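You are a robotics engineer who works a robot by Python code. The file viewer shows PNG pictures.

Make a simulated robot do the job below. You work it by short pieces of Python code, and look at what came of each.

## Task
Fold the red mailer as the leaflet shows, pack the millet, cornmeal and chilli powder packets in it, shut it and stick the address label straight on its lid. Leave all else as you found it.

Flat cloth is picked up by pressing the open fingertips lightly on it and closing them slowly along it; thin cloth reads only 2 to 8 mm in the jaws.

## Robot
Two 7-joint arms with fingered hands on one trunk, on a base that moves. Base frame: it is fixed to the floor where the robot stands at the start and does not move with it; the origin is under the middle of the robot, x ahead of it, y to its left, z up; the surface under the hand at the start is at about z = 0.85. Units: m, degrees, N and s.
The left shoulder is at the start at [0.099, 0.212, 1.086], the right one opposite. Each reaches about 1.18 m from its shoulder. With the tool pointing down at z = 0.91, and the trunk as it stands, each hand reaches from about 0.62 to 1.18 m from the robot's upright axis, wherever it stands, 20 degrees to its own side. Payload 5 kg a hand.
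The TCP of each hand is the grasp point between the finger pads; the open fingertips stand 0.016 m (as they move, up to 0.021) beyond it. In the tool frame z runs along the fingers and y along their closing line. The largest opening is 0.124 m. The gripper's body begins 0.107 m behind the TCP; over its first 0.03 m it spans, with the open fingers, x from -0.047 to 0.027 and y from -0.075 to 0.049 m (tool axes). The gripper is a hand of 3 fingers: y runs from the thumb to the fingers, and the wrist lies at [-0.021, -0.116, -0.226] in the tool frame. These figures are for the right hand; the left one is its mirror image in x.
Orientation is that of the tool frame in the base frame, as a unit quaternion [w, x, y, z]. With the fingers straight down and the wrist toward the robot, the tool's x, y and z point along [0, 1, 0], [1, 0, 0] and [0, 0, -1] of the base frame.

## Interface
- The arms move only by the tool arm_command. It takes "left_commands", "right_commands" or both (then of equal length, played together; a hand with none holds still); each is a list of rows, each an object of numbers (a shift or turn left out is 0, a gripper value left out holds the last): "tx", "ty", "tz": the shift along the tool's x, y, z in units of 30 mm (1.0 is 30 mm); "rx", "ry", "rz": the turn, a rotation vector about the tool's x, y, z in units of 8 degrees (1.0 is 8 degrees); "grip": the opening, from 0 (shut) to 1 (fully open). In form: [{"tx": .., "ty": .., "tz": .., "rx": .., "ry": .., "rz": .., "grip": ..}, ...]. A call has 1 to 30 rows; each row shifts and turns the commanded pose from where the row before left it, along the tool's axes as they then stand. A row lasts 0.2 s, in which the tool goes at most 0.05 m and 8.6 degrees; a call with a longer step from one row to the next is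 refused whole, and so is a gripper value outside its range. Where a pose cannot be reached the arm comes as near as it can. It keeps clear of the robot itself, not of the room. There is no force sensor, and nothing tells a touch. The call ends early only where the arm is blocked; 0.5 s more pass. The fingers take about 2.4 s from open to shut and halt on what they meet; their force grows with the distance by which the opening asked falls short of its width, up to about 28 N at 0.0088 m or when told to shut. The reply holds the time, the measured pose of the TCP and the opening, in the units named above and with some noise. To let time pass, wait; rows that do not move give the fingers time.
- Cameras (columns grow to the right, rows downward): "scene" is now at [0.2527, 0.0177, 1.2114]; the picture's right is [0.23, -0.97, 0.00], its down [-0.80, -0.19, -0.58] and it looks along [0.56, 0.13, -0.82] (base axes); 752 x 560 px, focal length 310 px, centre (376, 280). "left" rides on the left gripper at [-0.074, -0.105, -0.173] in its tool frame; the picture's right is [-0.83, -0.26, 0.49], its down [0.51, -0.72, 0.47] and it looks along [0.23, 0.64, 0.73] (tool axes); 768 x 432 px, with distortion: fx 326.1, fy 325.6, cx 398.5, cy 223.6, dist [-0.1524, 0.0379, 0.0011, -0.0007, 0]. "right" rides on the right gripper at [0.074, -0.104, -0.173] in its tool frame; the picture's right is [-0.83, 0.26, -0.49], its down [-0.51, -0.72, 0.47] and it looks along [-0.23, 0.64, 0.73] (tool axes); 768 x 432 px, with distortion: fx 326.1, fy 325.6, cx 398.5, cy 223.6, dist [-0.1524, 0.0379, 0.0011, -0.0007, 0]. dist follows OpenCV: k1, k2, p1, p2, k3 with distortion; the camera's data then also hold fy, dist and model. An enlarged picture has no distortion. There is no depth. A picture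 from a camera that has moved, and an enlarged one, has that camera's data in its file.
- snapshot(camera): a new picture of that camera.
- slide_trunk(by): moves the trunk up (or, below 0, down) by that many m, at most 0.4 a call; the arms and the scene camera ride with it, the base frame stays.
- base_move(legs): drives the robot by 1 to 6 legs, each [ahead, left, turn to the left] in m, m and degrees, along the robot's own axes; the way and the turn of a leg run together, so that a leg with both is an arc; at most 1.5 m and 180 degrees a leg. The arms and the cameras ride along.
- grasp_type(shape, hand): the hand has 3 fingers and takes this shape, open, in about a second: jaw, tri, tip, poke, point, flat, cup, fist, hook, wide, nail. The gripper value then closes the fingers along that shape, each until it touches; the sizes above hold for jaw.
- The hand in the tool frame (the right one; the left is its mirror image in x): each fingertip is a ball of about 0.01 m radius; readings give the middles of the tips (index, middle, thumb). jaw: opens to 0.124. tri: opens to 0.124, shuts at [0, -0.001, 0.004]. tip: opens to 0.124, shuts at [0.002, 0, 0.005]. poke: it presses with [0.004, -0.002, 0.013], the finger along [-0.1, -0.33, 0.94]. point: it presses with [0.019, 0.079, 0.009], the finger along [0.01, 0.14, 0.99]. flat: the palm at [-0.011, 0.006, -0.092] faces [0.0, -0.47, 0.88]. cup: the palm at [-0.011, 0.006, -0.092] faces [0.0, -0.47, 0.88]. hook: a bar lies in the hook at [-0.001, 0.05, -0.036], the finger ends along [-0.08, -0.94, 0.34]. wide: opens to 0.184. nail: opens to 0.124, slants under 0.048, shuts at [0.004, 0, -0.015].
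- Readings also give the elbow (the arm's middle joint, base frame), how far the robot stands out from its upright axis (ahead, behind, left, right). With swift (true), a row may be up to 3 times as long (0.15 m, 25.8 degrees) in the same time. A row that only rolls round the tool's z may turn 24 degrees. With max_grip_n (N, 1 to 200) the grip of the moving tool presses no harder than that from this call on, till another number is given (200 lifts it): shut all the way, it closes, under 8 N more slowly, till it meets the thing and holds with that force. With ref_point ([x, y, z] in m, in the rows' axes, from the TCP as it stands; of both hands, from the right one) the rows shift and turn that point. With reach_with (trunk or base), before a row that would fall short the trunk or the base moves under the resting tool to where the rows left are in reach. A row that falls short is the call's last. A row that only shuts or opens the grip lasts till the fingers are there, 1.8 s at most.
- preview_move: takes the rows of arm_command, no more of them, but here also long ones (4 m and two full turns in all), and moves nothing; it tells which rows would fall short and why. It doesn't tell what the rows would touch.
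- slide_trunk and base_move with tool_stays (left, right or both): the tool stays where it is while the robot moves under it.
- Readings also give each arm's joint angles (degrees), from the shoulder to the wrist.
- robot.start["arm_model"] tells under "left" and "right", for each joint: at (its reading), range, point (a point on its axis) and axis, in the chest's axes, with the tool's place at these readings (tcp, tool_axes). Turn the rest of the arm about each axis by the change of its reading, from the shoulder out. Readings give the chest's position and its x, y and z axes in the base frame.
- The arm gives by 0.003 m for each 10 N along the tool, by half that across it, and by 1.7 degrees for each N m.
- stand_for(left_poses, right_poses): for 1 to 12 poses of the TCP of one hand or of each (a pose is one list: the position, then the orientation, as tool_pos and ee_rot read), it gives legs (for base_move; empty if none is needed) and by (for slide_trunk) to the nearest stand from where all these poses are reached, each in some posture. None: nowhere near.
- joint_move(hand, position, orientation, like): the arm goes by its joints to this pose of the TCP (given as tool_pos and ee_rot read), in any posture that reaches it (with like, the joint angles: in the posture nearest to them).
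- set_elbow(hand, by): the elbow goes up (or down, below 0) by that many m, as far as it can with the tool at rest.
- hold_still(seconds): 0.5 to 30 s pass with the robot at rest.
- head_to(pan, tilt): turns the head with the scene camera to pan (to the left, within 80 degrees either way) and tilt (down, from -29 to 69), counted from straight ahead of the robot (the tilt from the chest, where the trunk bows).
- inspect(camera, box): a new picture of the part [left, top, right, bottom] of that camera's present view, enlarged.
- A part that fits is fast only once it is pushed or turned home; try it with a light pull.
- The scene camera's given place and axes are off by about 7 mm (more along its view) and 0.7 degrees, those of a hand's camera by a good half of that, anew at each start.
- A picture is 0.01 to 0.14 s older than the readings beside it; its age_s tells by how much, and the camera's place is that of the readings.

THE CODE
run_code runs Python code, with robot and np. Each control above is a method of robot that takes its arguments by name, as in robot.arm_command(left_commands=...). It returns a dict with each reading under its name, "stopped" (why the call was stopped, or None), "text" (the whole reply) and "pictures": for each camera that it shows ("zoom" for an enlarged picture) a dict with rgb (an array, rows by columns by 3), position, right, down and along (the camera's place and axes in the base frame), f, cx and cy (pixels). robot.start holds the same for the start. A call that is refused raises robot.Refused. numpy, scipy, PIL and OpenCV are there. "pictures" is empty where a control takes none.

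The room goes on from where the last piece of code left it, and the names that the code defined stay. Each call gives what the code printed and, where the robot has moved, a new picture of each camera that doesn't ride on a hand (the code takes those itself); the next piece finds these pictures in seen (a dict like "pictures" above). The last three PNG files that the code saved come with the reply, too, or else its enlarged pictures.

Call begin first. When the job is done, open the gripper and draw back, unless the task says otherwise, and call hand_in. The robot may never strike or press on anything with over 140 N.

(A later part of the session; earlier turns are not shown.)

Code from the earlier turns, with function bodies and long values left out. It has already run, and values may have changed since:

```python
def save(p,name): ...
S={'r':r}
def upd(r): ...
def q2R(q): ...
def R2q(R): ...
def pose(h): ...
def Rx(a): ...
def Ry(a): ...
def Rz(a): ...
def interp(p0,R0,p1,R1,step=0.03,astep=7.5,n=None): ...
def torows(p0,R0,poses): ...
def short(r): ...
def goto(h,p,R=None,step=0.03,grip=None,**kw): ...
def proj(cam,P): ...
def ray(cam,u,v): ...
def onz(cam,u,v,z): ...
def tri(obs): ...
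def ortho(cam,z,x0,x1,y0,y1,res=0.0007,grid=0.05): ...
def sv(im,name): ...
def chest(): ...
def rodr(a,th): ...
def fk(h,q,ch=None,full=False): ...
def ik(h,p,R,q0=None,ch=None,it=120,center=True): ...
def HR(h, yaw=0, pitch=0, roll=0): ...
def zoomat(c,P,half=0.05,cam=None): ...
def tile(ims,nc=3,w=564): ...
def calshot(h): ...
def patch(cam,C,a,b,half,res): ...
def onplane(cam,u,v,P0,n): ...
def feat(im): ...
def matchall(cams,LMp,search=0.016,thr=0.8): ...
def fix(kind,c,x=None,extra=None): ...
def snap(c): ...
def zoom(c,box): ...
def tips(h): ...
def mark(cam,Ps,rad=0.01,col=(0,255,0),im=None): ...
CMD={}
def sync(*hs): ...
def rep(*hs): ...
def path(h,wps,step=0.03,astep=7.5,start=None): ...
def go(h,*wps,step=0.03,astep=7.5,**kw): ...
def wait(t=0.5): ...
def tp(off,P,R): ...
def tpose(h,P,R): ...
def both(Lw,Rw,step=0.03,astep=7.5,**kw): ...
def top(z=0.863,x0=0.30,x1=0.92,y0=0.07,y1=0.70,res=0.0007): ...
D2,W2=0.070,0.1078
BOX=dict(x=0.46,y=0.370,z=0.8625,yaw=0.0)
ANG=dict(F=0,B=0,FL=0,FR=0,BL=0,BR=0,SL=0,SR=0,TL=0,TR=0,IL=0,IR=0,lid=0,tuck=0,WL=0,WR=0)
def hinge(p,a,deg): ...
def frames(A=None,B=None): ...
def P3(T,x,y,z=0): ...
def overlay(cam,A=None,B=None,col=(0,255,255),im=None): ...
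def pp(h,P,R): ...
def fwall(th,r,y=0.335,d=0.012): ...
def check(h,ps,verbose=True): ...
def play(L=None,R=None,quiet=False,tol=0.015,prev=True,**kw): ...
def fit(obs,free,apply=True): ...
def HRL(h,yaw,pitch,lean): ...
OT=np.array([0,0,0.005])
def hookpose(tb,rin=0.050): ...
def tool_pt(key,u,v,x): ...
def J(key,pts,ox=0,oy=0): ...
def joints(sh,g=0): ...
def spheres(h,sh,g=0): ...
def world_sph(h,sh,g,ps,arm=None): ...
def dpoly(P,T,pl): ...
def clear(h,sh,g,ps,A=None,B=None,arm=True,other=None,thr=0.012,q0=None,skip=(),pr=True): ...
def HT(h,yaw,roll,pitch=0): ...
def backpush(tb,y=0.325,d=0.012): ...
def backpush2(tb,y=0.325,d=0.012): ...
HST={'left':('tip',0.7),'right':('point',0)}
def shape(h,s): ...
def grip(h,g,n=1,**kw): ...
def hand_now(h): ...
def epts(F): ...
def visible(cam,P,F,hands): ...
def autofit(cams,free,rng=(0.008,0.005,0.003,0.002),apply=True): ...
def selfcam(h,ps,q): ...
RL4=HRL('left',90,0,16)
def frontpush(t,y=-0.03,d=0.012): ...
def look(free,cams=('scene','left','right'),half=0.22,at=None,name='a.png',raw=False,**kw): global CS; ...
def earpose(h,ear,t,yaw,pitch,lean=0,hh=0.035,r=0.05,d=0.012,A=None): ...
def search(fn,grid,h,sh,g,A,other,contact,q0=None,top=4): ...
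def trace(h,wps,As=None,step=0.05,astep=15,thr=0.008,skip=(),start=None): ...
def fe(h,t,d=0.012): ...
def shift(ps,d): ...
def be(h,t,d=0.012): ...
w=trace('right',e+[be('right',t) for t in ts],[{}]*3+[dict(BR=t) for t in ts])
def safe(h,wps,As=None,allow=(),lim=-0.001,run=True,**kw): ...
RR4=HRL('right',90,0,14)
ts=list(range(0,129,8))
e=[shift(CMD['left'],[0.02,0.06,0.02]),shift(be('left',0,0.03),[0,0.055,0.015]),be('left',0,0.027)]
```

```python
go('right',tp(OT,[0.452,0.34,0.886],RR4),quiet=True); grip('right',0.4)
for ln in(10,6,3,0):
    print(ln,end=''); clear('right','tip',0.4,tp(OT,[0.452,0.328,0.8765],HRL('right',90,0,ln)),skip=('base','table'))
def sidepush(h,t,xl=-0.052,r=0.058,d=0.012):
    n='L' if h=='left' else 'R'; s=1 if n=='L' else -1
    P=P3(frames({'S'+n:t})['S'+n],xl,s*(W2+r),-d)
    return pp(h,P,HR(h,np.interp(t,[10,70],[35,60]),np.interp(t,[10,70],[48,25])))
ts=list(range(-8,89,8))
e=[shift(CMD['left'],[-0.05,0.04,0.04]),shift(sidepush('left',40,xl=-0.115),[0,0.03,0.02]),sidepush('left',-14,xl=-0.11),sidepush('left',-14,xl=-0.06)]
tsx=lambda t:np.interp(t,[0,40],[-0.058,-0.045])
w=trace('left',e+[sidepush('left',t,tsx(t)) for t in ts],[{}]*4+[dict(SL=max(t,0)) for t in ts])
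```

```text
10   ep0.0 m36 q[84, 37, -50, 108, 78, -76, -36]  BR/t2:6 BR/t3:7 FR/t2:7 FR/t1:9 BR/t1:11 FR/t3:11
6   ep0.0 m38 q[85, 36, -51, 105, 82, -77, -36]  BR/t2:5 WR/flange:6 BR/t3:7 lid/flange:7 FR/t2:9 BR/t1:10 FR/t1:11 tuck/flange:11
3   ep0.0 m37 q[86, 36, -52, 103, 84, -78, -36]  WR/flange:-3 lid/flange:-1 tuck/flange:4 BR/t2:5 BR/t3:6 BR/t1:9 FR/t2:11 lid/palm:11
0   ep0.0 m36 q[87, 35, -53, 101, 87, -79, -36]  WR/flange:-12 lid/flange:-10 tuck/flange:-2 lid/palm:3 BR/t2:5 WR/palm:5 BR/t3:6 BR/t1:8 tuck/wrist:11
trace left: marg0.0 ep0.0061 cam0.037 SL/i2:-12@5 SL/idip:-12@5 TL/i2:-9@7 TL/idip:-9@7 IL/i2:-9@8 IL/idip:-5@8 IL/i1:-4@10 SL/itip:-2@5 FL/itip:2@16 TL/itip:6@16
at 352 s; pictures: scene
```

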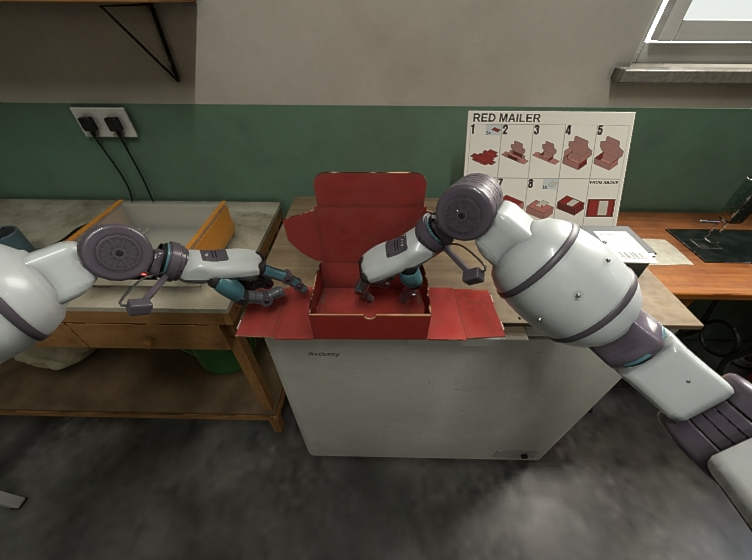

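```python
RR5=HRL('right',90,0,-1)
go('right',tp(OT,[0.452,0.335,0.886],RR5),quiet=True); go('right',tp(OT,[0.452,0.335,0.869],RR5),step=0.008)
look(['x','y','yaw','F','B','lid'])
for yaw,pt in((35,48),(45,60),(45,70),(55,65),(55,75),(65,75)):
    for t in(0,25):
        P=P3(frames({'SL':t})['SL'],-0.058,W2+0.058,-0.012)
        print(yaw,pt,t,end=''); clear('left','point',0,pp('left',P,HR('left',yaw,pt-t*0.5)),dict(SL=t),thr=0.01)
```

```text
right: p[0.4524 0.336  0.8815] err_mm[0.3 1.  7.5] ang0.1 op0.0517 marg29(j6) el[0.1896, -0.0742, 0.9394]
x=0.4380 y=0.3701 yaw=0.1(±0.0) F=89.7(±0.2) B=86.7(±0.4) lid=3.4(±0.8) n 945 med 0.3
35 48 0   ep0.0 m19 q[34, 75, -44, 125, 94, 21, -39]  SL/i2:-12 SL/idip:-12 TL/i2:-6 TL/idip:-6 SL/itip:-2 IL/i2:-1 IL/idip:-1 TL/itip:6
35 48 25   ep0.0 m11 q[19, 73, -17, 133, 9, -14, 52]  SL/i2:-10 SL/idip:-10 TL/i2:-9 TL/idip:-9 IL/i2:-5 IL/idip:-5 SL/itip:-1 TL/itip:6 IL/i1:10
45 60 0   ep0.0 m31 q[15, 34, 2, 113, 129, -34, -93]  SL/i2:-8 SL/idip:-8 TL/i2:-6 TL/idip:-6 IL/i2:-4 IL/idip:-4 SL/itip:-2 TL/itip:6
45 60 25   ep0.0 m22 q[15, 57, -6, 122, 125, -16, -75]  SL/i2:-5 SL/idip:-5 TL/i2:-5 TL/idip:-5 IL/i2:-4 IL/idip:-4 SL/itip:-1 TL/itip:6 IL/i1:9
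45 70 0   ep0.0 m32 q[17, 22, 6, 107, 132, -45, -101]  SL/i2:-5 SL/idip:-5 TL/i2:-3 TL/idip:-3 IL/i2:-2 IL/idip:-2 SL/itip:-2 TL/itip:6
45 70 25   ep0.0 m27 q[15, 40, 0, 117, 128, -28, -87]  SL/i2:-2 SL/idip:-2 TL/i2:-2 TL/idip:-2 SL/itip:-1 IL/i2:-1 IL/idip:-1 TL/itip:6
55 65 0   ep0.0 m30 q[21, 31, 2, 104, 134, -50, -96]  TL/i2:-6 TL/idip:-6 SL/i2:-6 SL/idip:-6 IL/i2:-5 IL/idip:-5 SL/itip:-2 IL/i1:5 TL/itip:6
55 65 25   ep0.0 m31 q[21, 49, -4, 113, 132, -35, -85]  TL/i2:-3 TL/idip:-3 IL/i2:-3 IL/idip:-3 SL/i2:-2 SL/idip:-2 SL/itip:-1 TL/itip:6 IL/i1:7
55 75 0   ep0.0 m28 q[24, 21, 6, 98, 136, -59, -101]  TL/i2:-3 TL/idip:-3 SL/i2:-3 SL/idip:-3 IL/i2:-2 IL/idip:-2 SL/itip:-2 TL/itip:6 IL/i1:9
55 75 25   ep0.0 m31 q[21, 36, 1, 108, 133, -45, -92]  SL/itip:-1 TL/i2:0 TL/idip:0 SL/idip:0 IL/i2:1 IL/idip:1 SL/i2:1 TL/itip:6
65 75 0   ep0.0 m27 q[29, 24, 3, 92, 137, -68, -98]  TL/i2:-3 TL/idip:-3 IL/i2:-3 IL/idip:-3 SL/i2:-2 SL/idip:-2 SL/itip:-2 IL/i1:3 TL/itip:6
65 75 25   ep0.0 m29 q[28, 37, -2, 102, 135, -56, -91]  SL/itip:-2 SL/idip:1 TL/i2:1 TL/idip:1 IL/i2:1 IL/idip:1 SL/i2:2 TL/itip:6
at 354 s; pictures: scene, a.png
```

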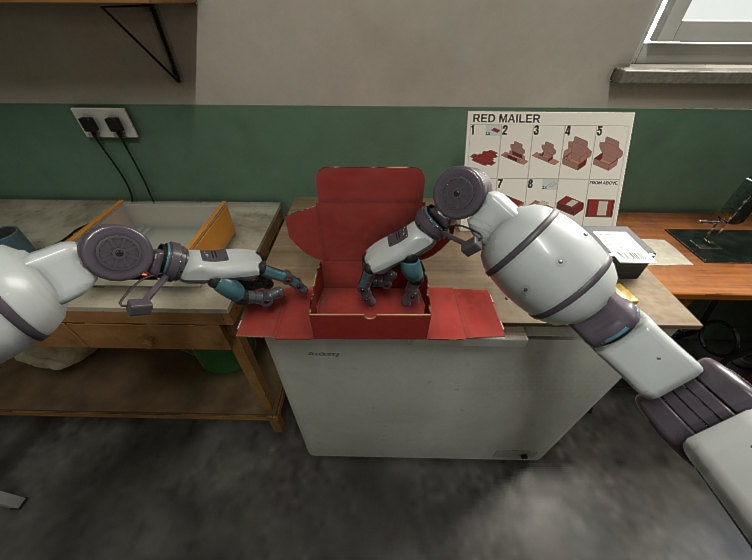

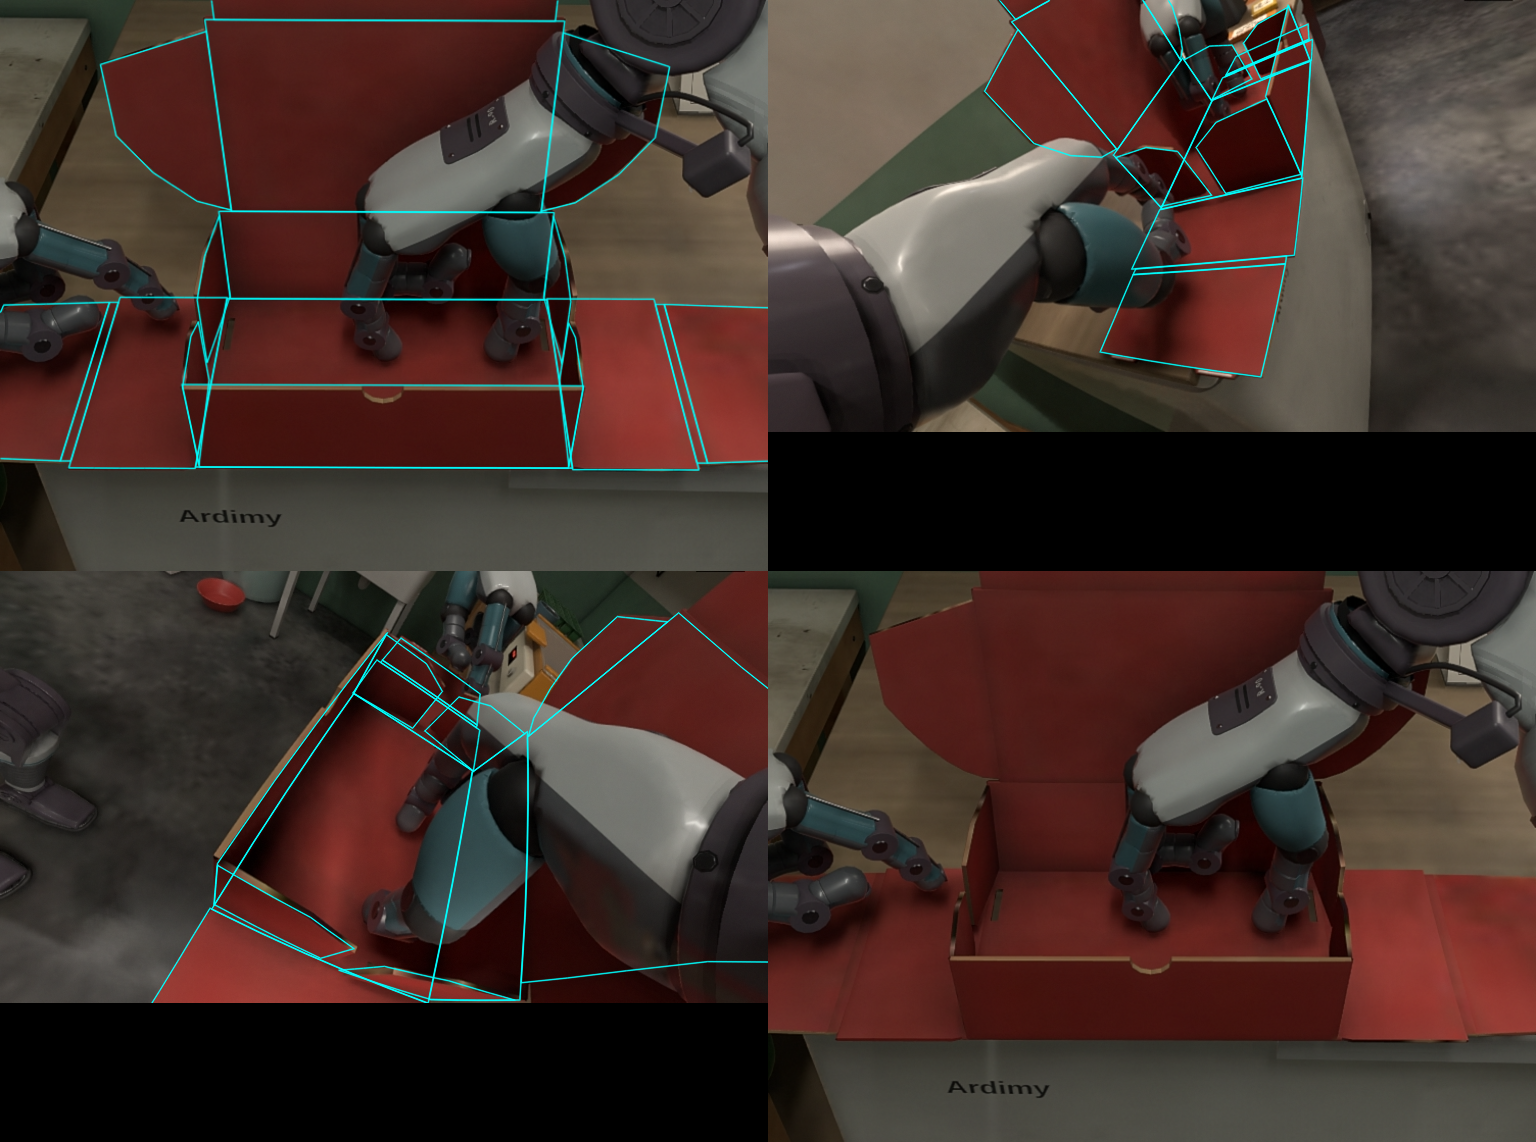

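```python
def sidepush(h,t,xl=-0.052,r=0.058,d=0.012):
    n='L' if h=='left' else 'R'; s=1 if n=='L' else -1
    P=P3(frames({'S'+n:t})['S'+n],xl,s*(W2+r),-d)
    return pp(h,P,HR(h,np.interp(t,[10,70],[56,66]),np.interp(t,[0,80],[68,28])))
ts=list(range(-8,89,8))
e=[shift(CMD['left'],[-0.06,0.03,0.03]),pp('left',[0.325,0.56,0.92],HR('left',58,45)),sidepush('left',-14,xl=-0.112),sidepush('left',-14,xl=-0.062)]
w=trace('left',e+[sidepush('left',t,tsx(t)) for t in ts],[{}]*4+[dict(SL=max(t,0)) for t in ts])
safe('left',e)
go('left',*[sidepush('left',t,tsx(t)) for t in ts if t<=48],step=0.012)
ANG['SL']=48; look(['x','y','yaw','SL','TL','FL','BL','B','F'])
```

```text
trace left: marg17.0 ep0 cam0.003 TL/i2:-5@5 TL/idip:-5@5 SL/i2:-5@5 SL/idip:-5@5 IL/i2:-5@5 IL/idip:-5@5 SL/itip:-2@5 FL/itip:2@16 IL/i1:3@7 TL/itip:6@16
trace left: marg17.0 ep0 cam0.006 
left: p[0.3741 0.5654 0.7634] err_mm[-1.5 -1.   0.5] ang0.4 op0.1191 marg16(j5) el[-0.1837, 0.8495, 0.7932]
left: p[0.3824 0.5844 0.841 ] err_mm[-1.3 -0.5 -1. ] ang0.3 op0.1191 marg31(j4) el[-0.1184, 0.9779, 0.9294]
x=0.4373 y=0.3701 yaw=0.2(±0.1) SL=44.0(±0.6) TL=2.5(±1.3) FL=86.9(±0.4) BL=86.1(±0.4) B=86.4(±0.1) F=89.7(±0.2) n 896 med 0.29
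at 360 s; pictures: scene, a.png
```

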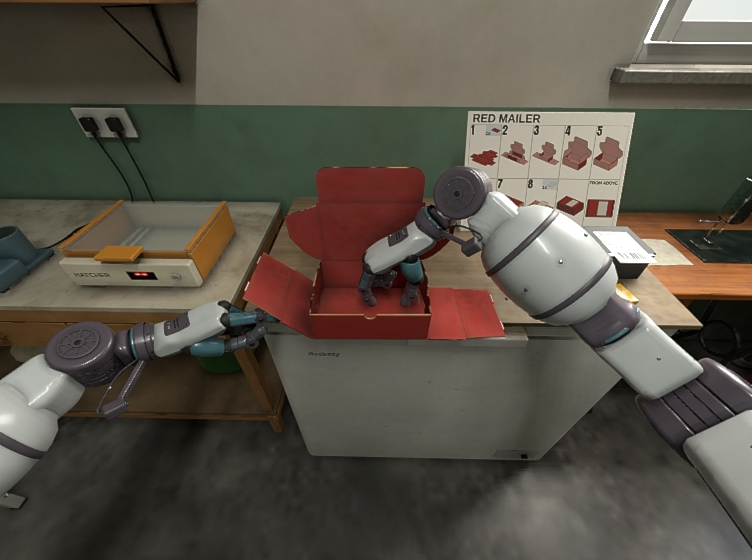

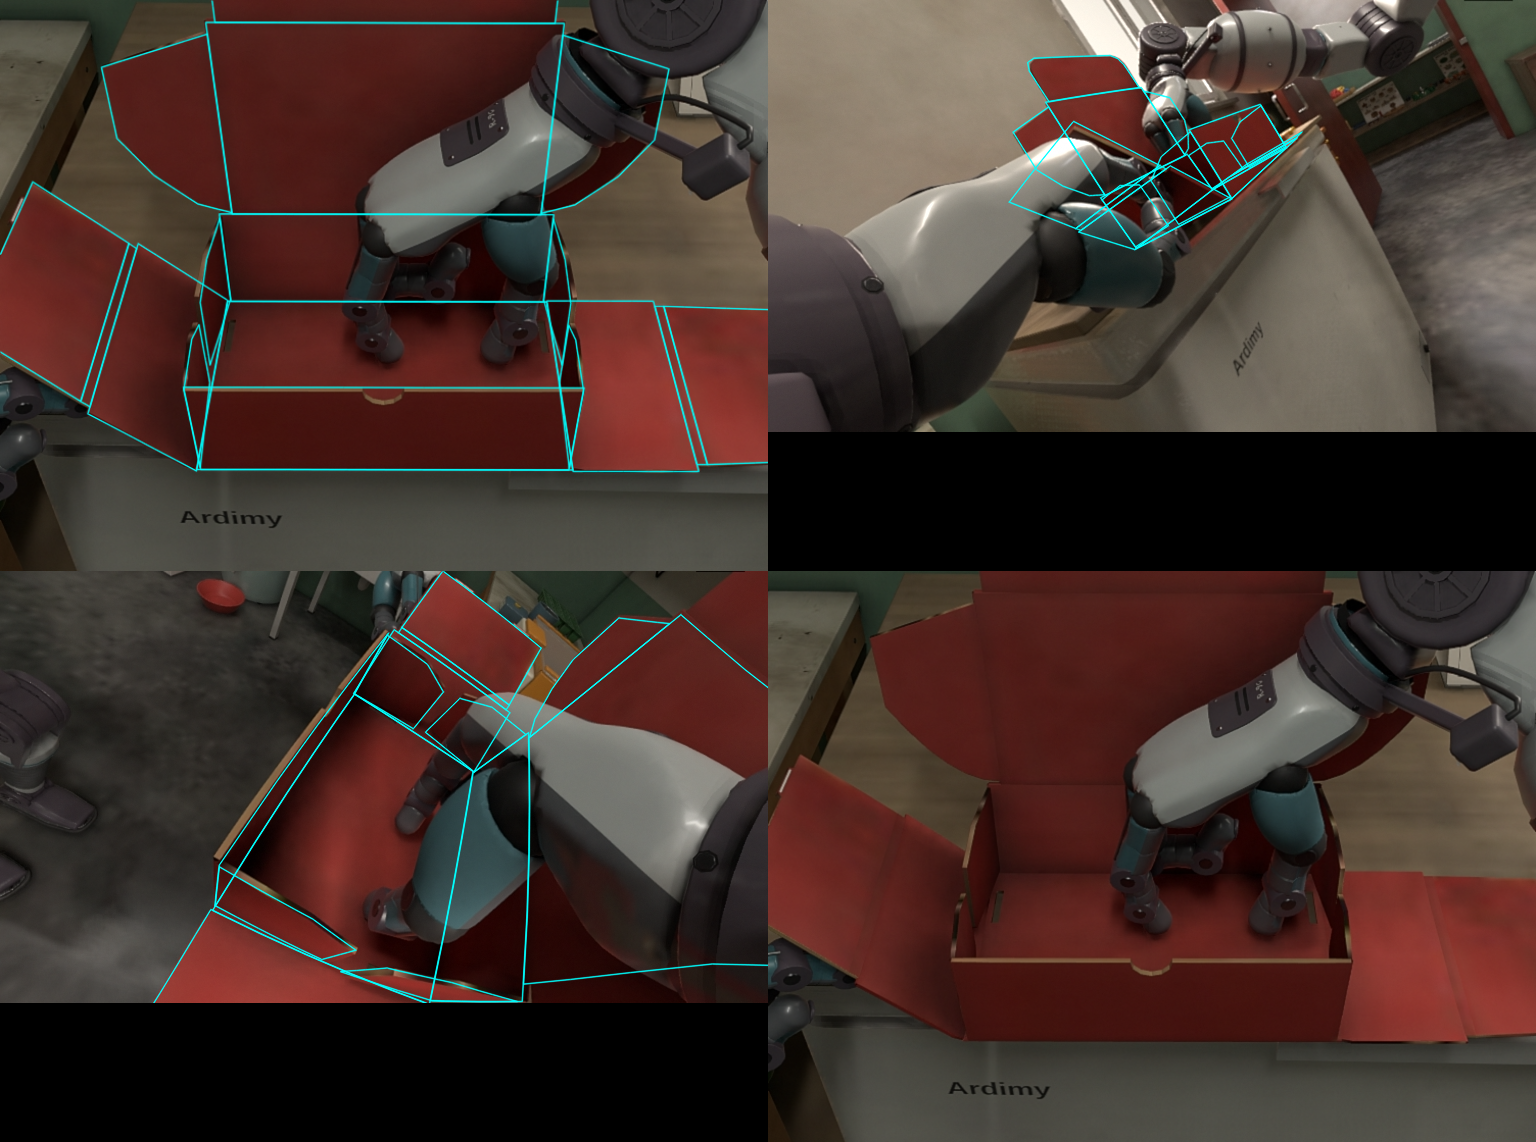

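```python
go('left',*[sidepush('left',t,np.interp(t,[48,88],[-0.045,-0.015])) for t in (56,64,72,80,88,91)],step=0.012)
ANG.update(SL=89,TL=0); look(['x','y','yaw','SL','TL','B','F'],name='b.png')
def rollpt(h,phi,d=0.012,r=0.05,xl=-0.005,S_=90):
    n='L' if h=='left' else 'R'; s=1 if n=='L' else -1
    A={'S'+n:S_,'T'+n:phi/2,'I'+n:phi/2}
    return P3(frames(A)['I'+n],xl,s*(0.186+r),-d),A
wps=[pp('left',rollpt('left',0,r=0.0,d=0.012)[0],HR('left',70,28)),pp('left',rollpt('left',15,r=0.03)[0],HR('left',72,28))];As=[dict(SL=90),rollpt('left',15)[1]]
for phi in range(30,81,10):
    P,A=rollpt('left',phi); wps.append(pp('left',P,HR('left',75,25))); As.append(A)
safe('left',wps,As,allow=('IL','TL','SL'),step=0.012)
ANG.update(TL=40,IL=40); look(['x','y','yaw','SL','TL','IL','B','F'])
```

```text
left: p[0.4105 0.5612 0.8822] err_mm[-0.7  0.5 -0.7] ang0.4 op0.1191 marg30(j4) el[-0.0301, 0.9929, 0.9878]
x=0.4380 y=0.3701 yaw=0.3(±0.0) SL=92.5(±0.3) TL=-3.3(±0.6) B=87.1(±0.1) F=88.3(±0.2) n 898 med 0.34
trace left: marg34.0 ep0 cam0.018 IL/itip:-1@0 TL/itip:-1@0 SL/itip:1@0 IL/idip:5@0 TL/idip:8@0
left: p[0.4313 0.5022 0.9262] err_mm[-1.6  0.8  0.5] ang0.7 op0.1191 marg33(j4) el[0.0476, 0.9499, 0.9726]
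x=0.4372 y=0.3700 yaw=0.2(±0.0) SL=89.6(±0.3) TL=47.0(±4.8) IL=29.9(±5.0) B=87.3(±0.1) F=89.3(±0.2) n 789 med 0.29
at 365 s; pictures: scene, b.png, a.png
```

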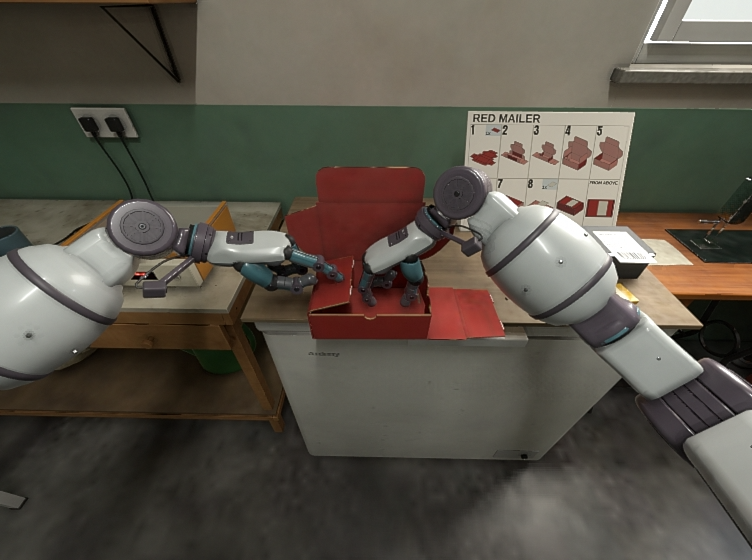

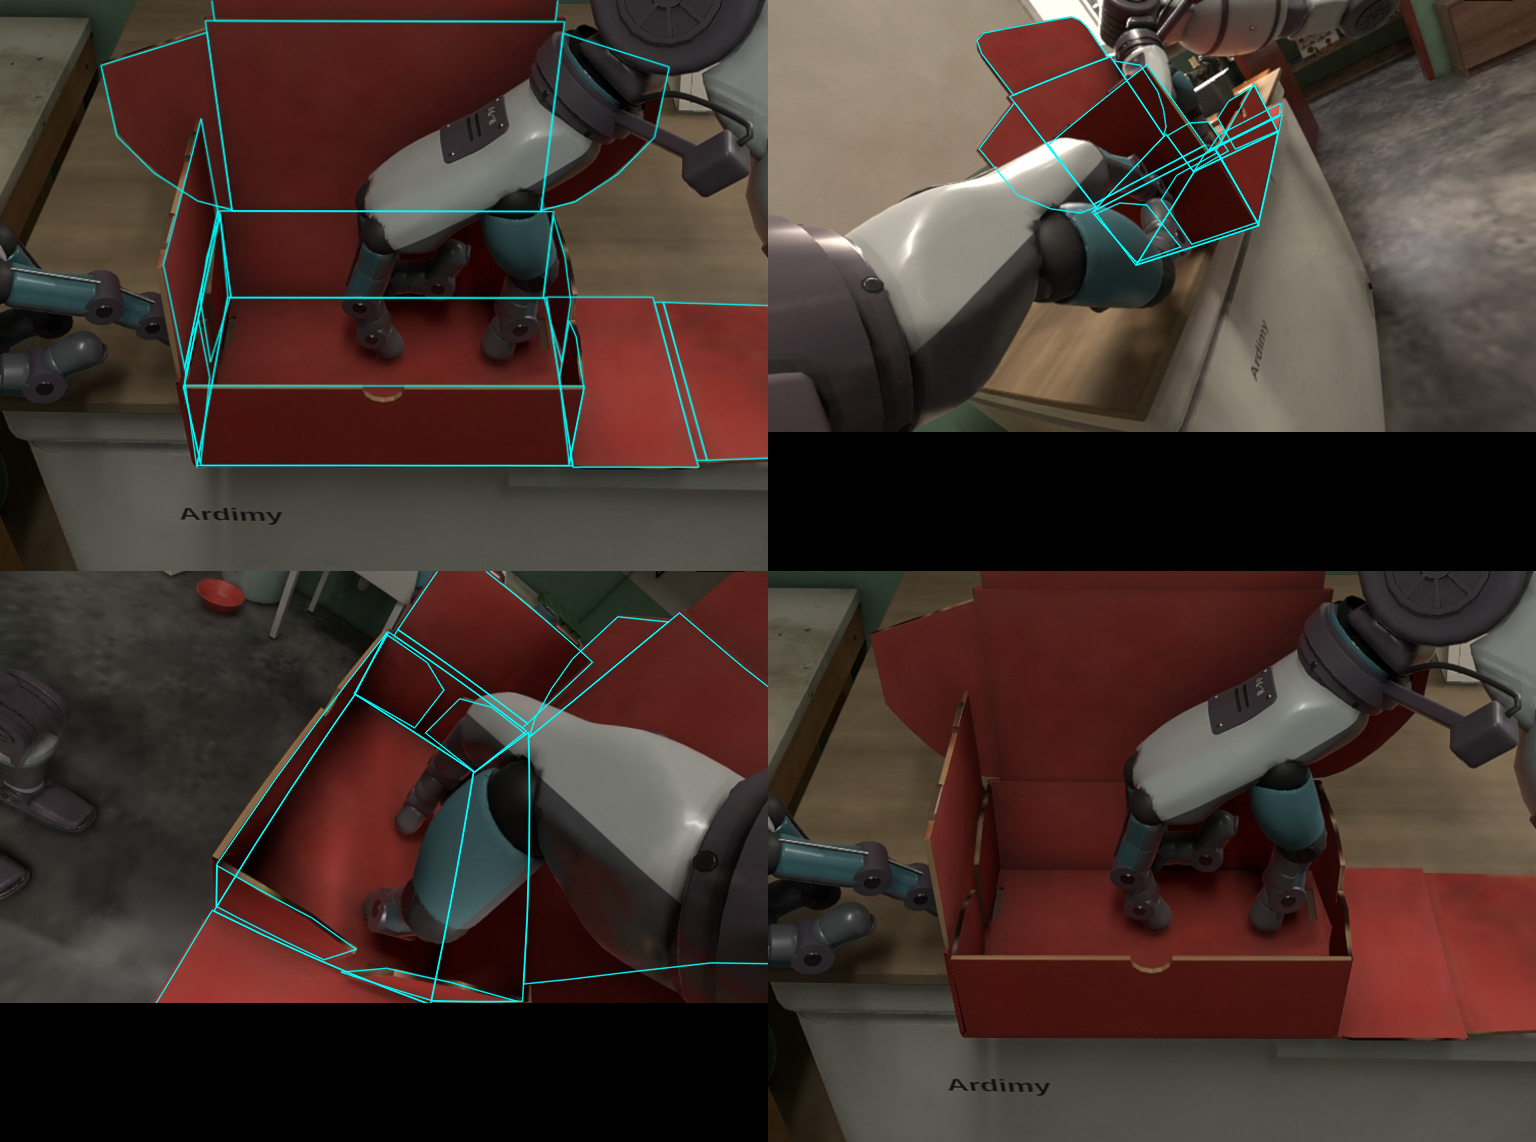

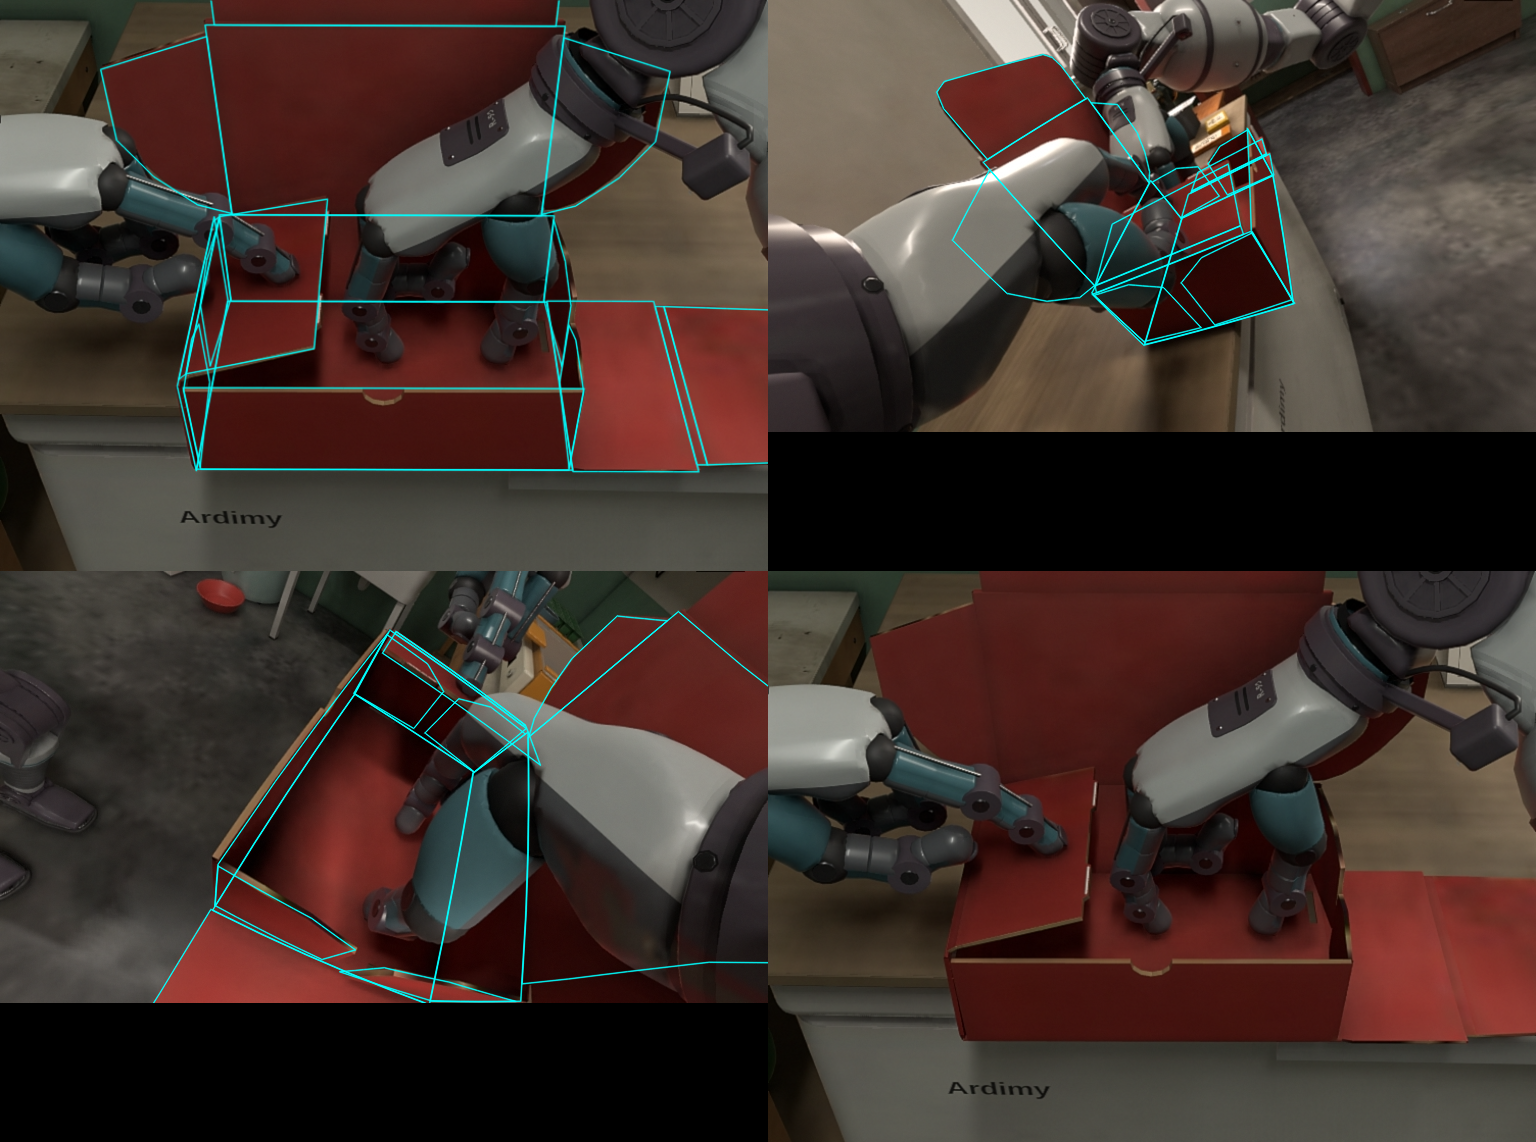

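```python
go('left',*[pp('left',rollpt('left',p)[0],HR('left',75,22)) for p in(90,100)],step=0.012)
ANG.update(TL=50,IL=48); look(['x','y','yaw','SL','TL','IL'],name='b.png')
back=[pp('left',rollpt('left',p)[0],HR('left',75,25)) for p in(85,70,55,40)]+[pp('left',rollpt('left',30,S_=s_)[0],HR('left',75,28)) for s_ in(80,65,50,42)]
go('left',*back,step=0.015,quiet=True)
go('left',shift(CMD['left'],[0,0.05,0.03]),quiet=True)
shape('left','jaw'); grip('left',0.55); wait()
ANG.update(SL=55,TL=17,IL=17); look(['x','y','yaw','SL','TL','IL','FL','BL'],rng=(0.02,0.012,0.008,0.004,0.002))
```

```text
left: p[0.4311 0.4985 0.9123] err_mm[-0.8  0.6  0.9] ang0.6 op0.0 marg33(j4) el[0.0544, 0.954, 0.9827]
x=0.4377 y=0.3701 yaw=0.2(±0.1) SL=89.7(±0.3) TL=100.0(±10.0) IL=-9.3(±11.0) n 821 med 0.35
x=0.4372 y=0.3699 yaw=0.2(±0.1) SL=66.5(±0.3) TL=60.8(±4.7) IL=-17.3(±5.1) FL=88.3(±0.4) BL=87.8(±0.4) n 984 med 0.35
at 374 s; pictures: scene, b.png, a.png
```

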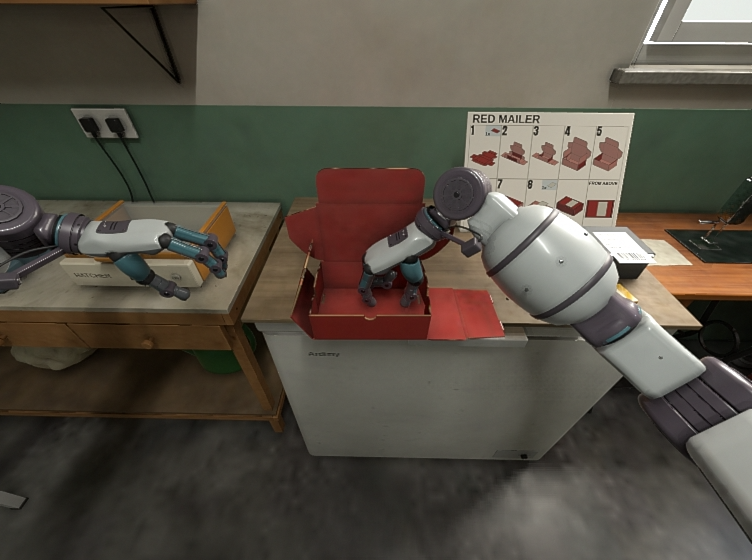

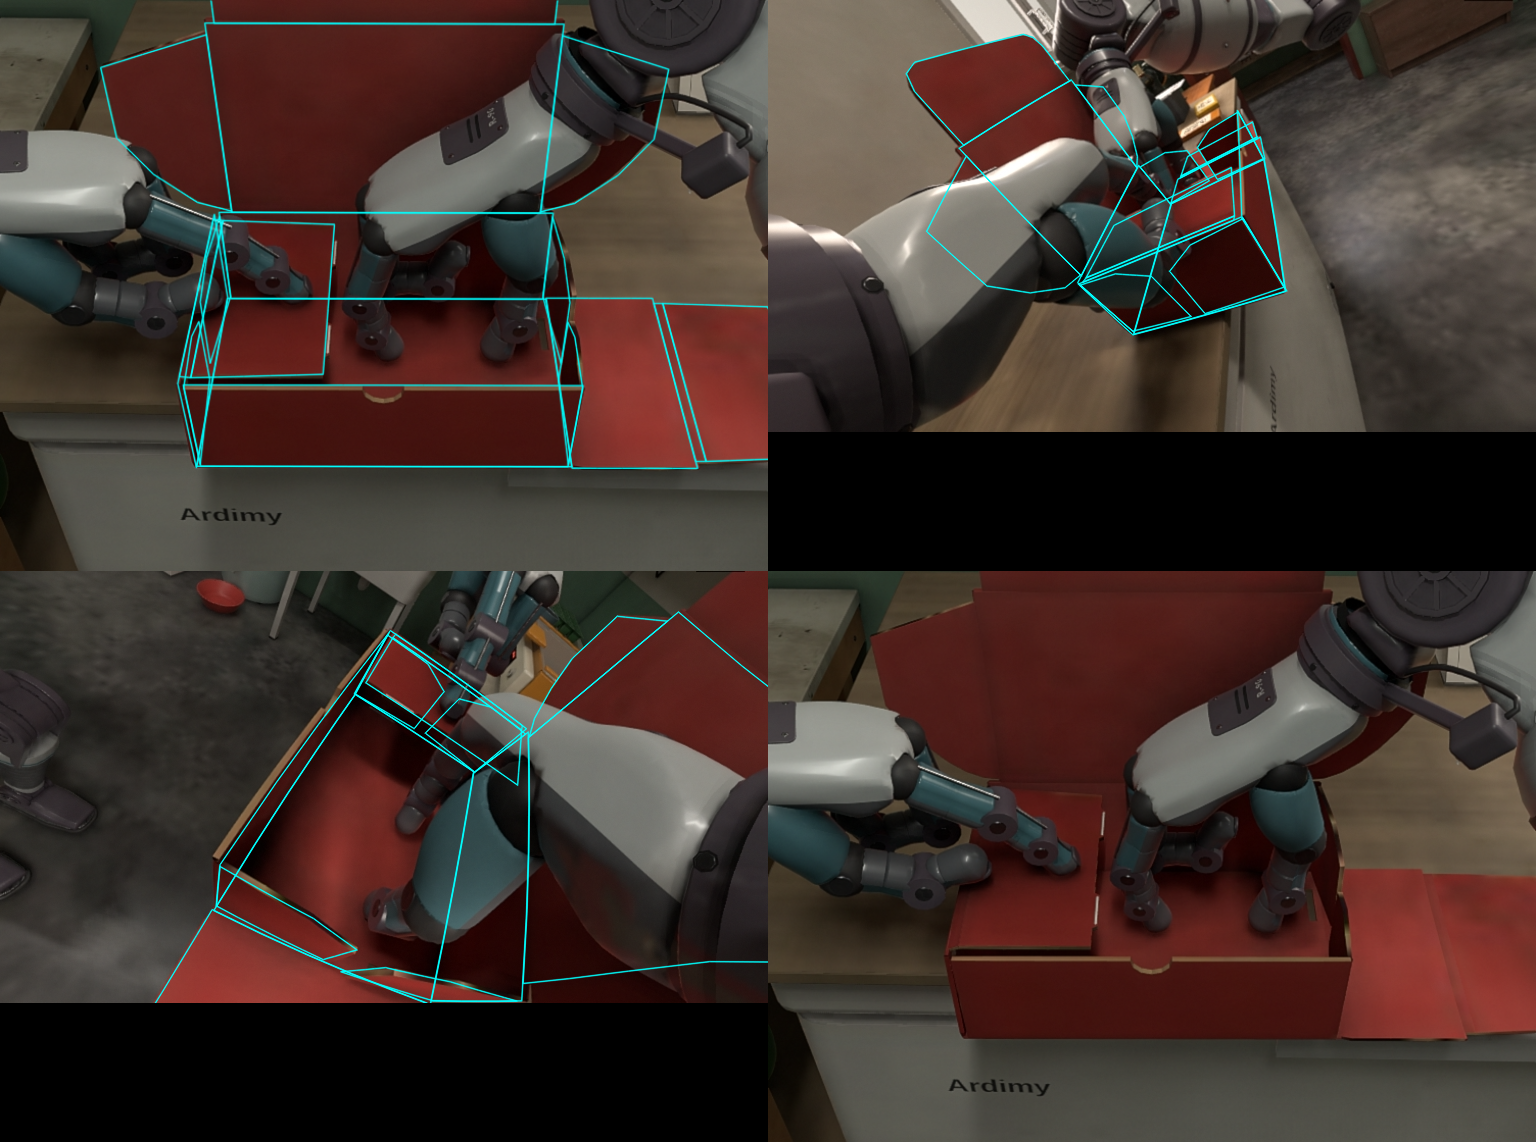

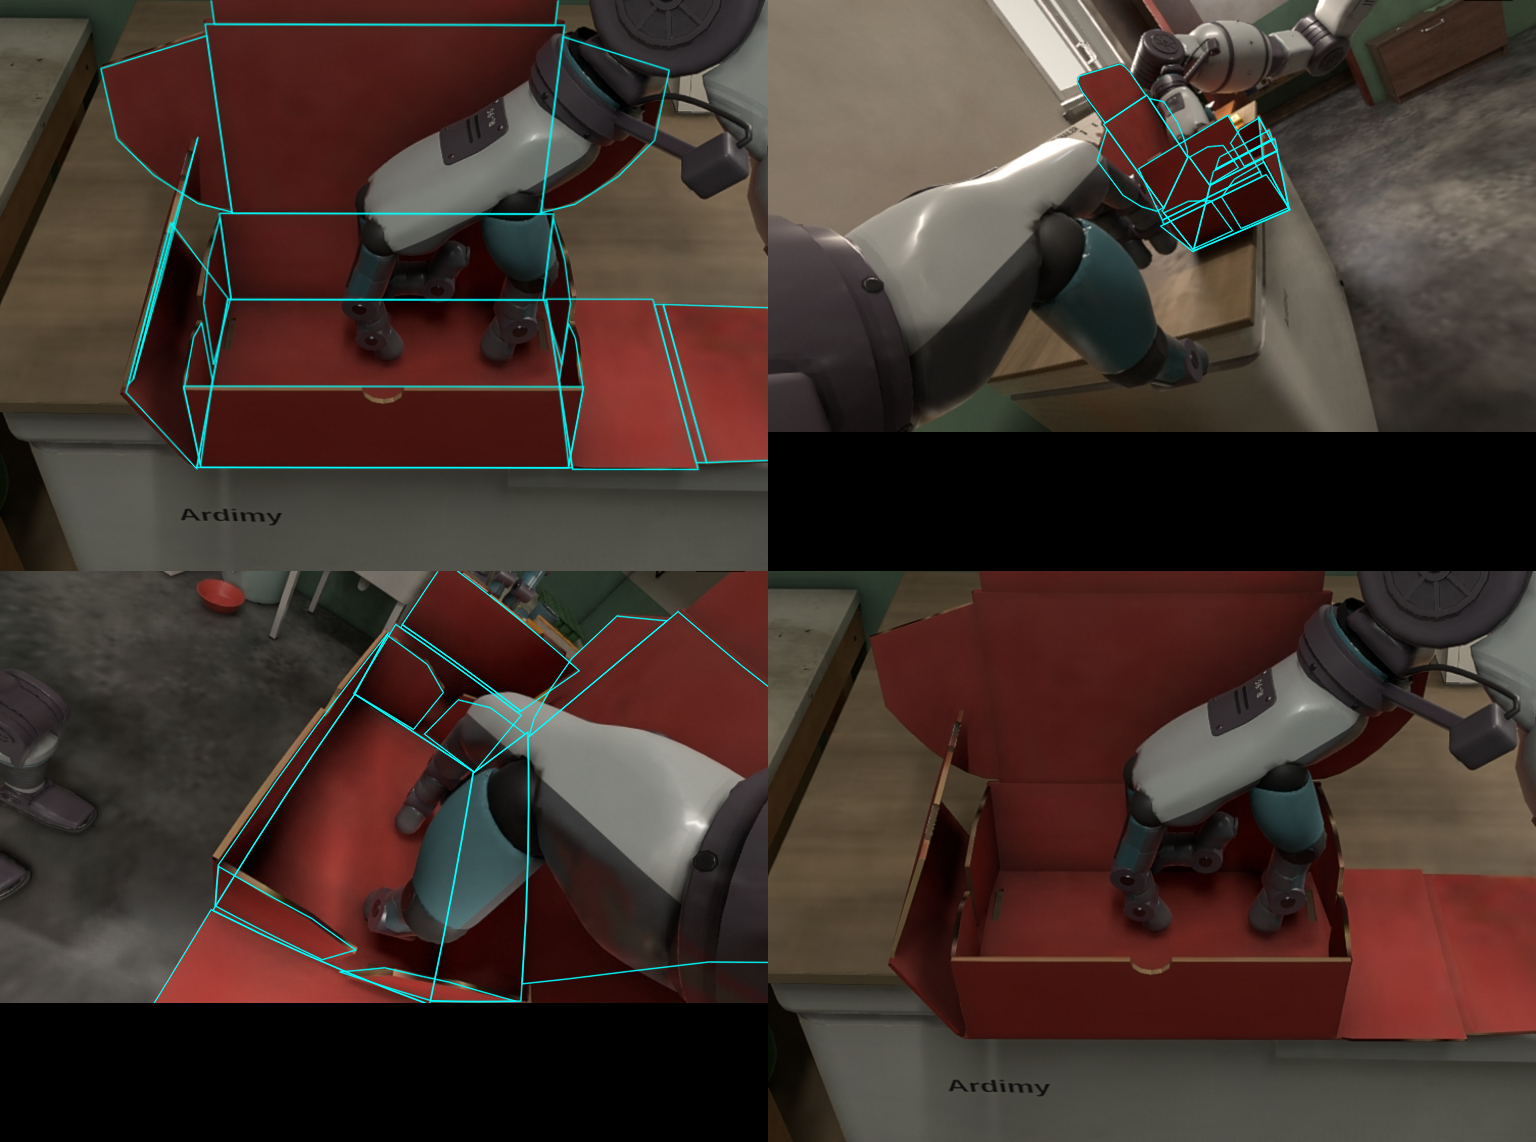

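```python
def jawroll(h,phi,S_=90,xl=-0.004,df=0.0115,dt=0.0135):
    s=1 if h=='left' else -1; n='L' if s==1 else 'R'
    r=np.interp(phi,[90,180],[0.048,0.044]); Pf,A=rollpt(h,phi,d=df,r=r,xl=xl,S_=S_)
    F=frames(A); Rb=Rz(BOX['yaw'])
    if phi>=85:
        Pt=P3(F['S'+n],xl,s*(W2+np.interp(phi,[90,130,180],[0.045,0.045,0.033])),-dt)
        v=Rb.T@(Pf-Pt); pitch=np.degrees(np.arctan2(v[2],-s*v[1])); dist=np.linalg.norm(v)
    else: pitch=37; dist=0.083
    g=float(np.clip((dist-0.0205)/0.1235,0,1)); R=Rb@HRL(h,90,pitch,3)
    p=Pf-R@np.array([0,0.0105+0.0615*g,0.005])
    return (p,R,g),A
def trace2(h,seq,thr=0.008):
    q=None;oth=hand_now('left' if h=='right' else 'right')
    for w,A in seq:
        print({k:round(v) for k,v in A.items()},'g',round(w[2],2),end=''); _,s=clear(h,HST[h][0],w[2],w,A,q0=q,other=oth,thr=thr); q=s['q']
        sc_=selfcam(h,w,q)
        if sc_<-0.025: print('     CAM',round(sc_,3))
ANG.update(SL=66,TL=25,IL=18)
seq=[jawroll('left',43,66,df=0.03),jawroll('left',43,66),jawroll('left',52,73),jawroll('left',62,81),jawroll('left',74,88)]+[jawroll('left',p) for p in range(85,181,8)]+[jawroll('left',180)]
trace2('left',seq[::2])
```

```text
{'SL': 66, 'TL': 22, 'IL': 22} g 0.51   ep0.0 m38 q[67, 51, -26, 99, 126, -72, -66]  
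{'SL': 73, 'TL': 26, 'IL': 26} g 0.51   ep0.0 m42 q[68, 48, -28, 101, 122, -70, -64]  IL/mtip:-0 IL/itip:0 IL/mdip:6 IL/idip:7
{'SL': 88, 'TL': 37, 'IL': 37} g 0.51   ep0.0 m42 q[68, 45, -31, 102, 119, -66, -62]  IL/itip:-1 IL/mtip:0
{'SL': 90, 'TL': 46, 'IL': 46} g 0.46   ep0.0 m41 q[71, 45, -35, 103, 114, -66, -58]  IL/itip:-2 IL/mtip:0 SL/ttip:2 FL/ttip:3 BL/ttip:5 IL/idip:8
{'SL': 90, 'TL': 54, 'IL': 54} g 0.41   ep0.0 m39 q[77, 47, -42, 105, 107, -67, -52]  IL/itip:-2 IL/mtip:0 SL/ttip:2 FL/ttip:2 BL/ttip:5 IL/idip:7
{'SL': 90, 'TL': 62, 'IL': 62} g 0.36   ep0.0 m37 q[84, 48, -49, 107, 101, -69, -45]  IL/itip:-2 IL/mtip:-0 SL/ttip:1 FL/ttip:2 BL/ttip:5 IL/idip:7 other/m1:8
{'SL': 90, 'TL': 70, 'IL': 70} g 0.3   ep0.0 m37 q[90, 47, -56, 107, 96, -72, -40]  IL/itip:-2 IL/mtip:-0 SL/ttip:1 FL/ttip:1 other/m1:3 other/m2:3 BL/ttip:5 IL/idip:6 SL/t3:8
{'SL': 90, 'TL': 78, 'IL': 78} g 0.22   ep0.0 m37 q[95, 47, -62, 107, 93, -73, -37]  IL/itip:-2 IL/mtip:-1 SL/ttip:0 FL/ttip:1 other/m1:3 other/m2:4 BL/ttip:5 IL/idip:5 SL/t3:7
{'SL': 90, 'TL': 86, 'IL': 86} g 0.13   ep0.0 m37 q[99, 47, -67, 107, 92, -74, -35]  IL/mtip:-4 IL/itip:-3 SL/ttip:-2 FL/ttip:-1 IL/idip:3 BL/ttip:4 SL/t3:4 FL/t3:4 IL/mdip:7
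at 374 s; pictures: none, as the robot has not moved
```

```python
go('right',tp(OT,[0.452,0.335,0.883],RR5),tp(OT,[0.452,0.328,0.883],RR5),tp(OT,[0.452,0.328,0.869],RR5),step=0.008,quiet=True)
look(['x','y','yaw'])
def gog(h,*wps,**kw):
    r=go(h,*wps,**kw); g=[w[2] for w in wps if len(w)>2]
    if g: HST[h]=(HST[h][0],g[-1])
    return r
safe('left',[jawroll('left',43,66,df=0.03)[0]],quiet=True)
seq=[jawroll('left',43,66),jawroll('left',52,73),jawroll('left',62,81),jawroll('left',74,88)]+[jawroll('left',p) for p in range(85,141,5)]
gog('left',*[s[0] for s in seq],step=0.01,astep=4,max_grip_n=25)
ANG.update(seq[-1][1]); look(['x','y','yaw','SL','IL']); print(S['r']['left_fingertips'])
```

```text
x=0.4377 y=0.3698 yaw=0.3(±0.0) n 989 med 0.31
trace left: marg39.0 ep0 cam-0.019 
left: p[0.4331 0.4637 0.9144] err_mm[0.1 0.8 2.3] ang0.4 op0.039 marg37(j4) el[0.1439, 0.8986, 0.9999]
x=0.4377 y=0.3707 yaw=0.5(±0.1) SL=89.6(±0.2) IL=70.4(±0.9) n 731 med 0.35
[[-0.0089, 0.0286, 0.0054], [0.016, 0.0304, 0.0053], [-0.0002, -0.0286, 0.0024]]
at 383 s; pictures: scene, a.png
```

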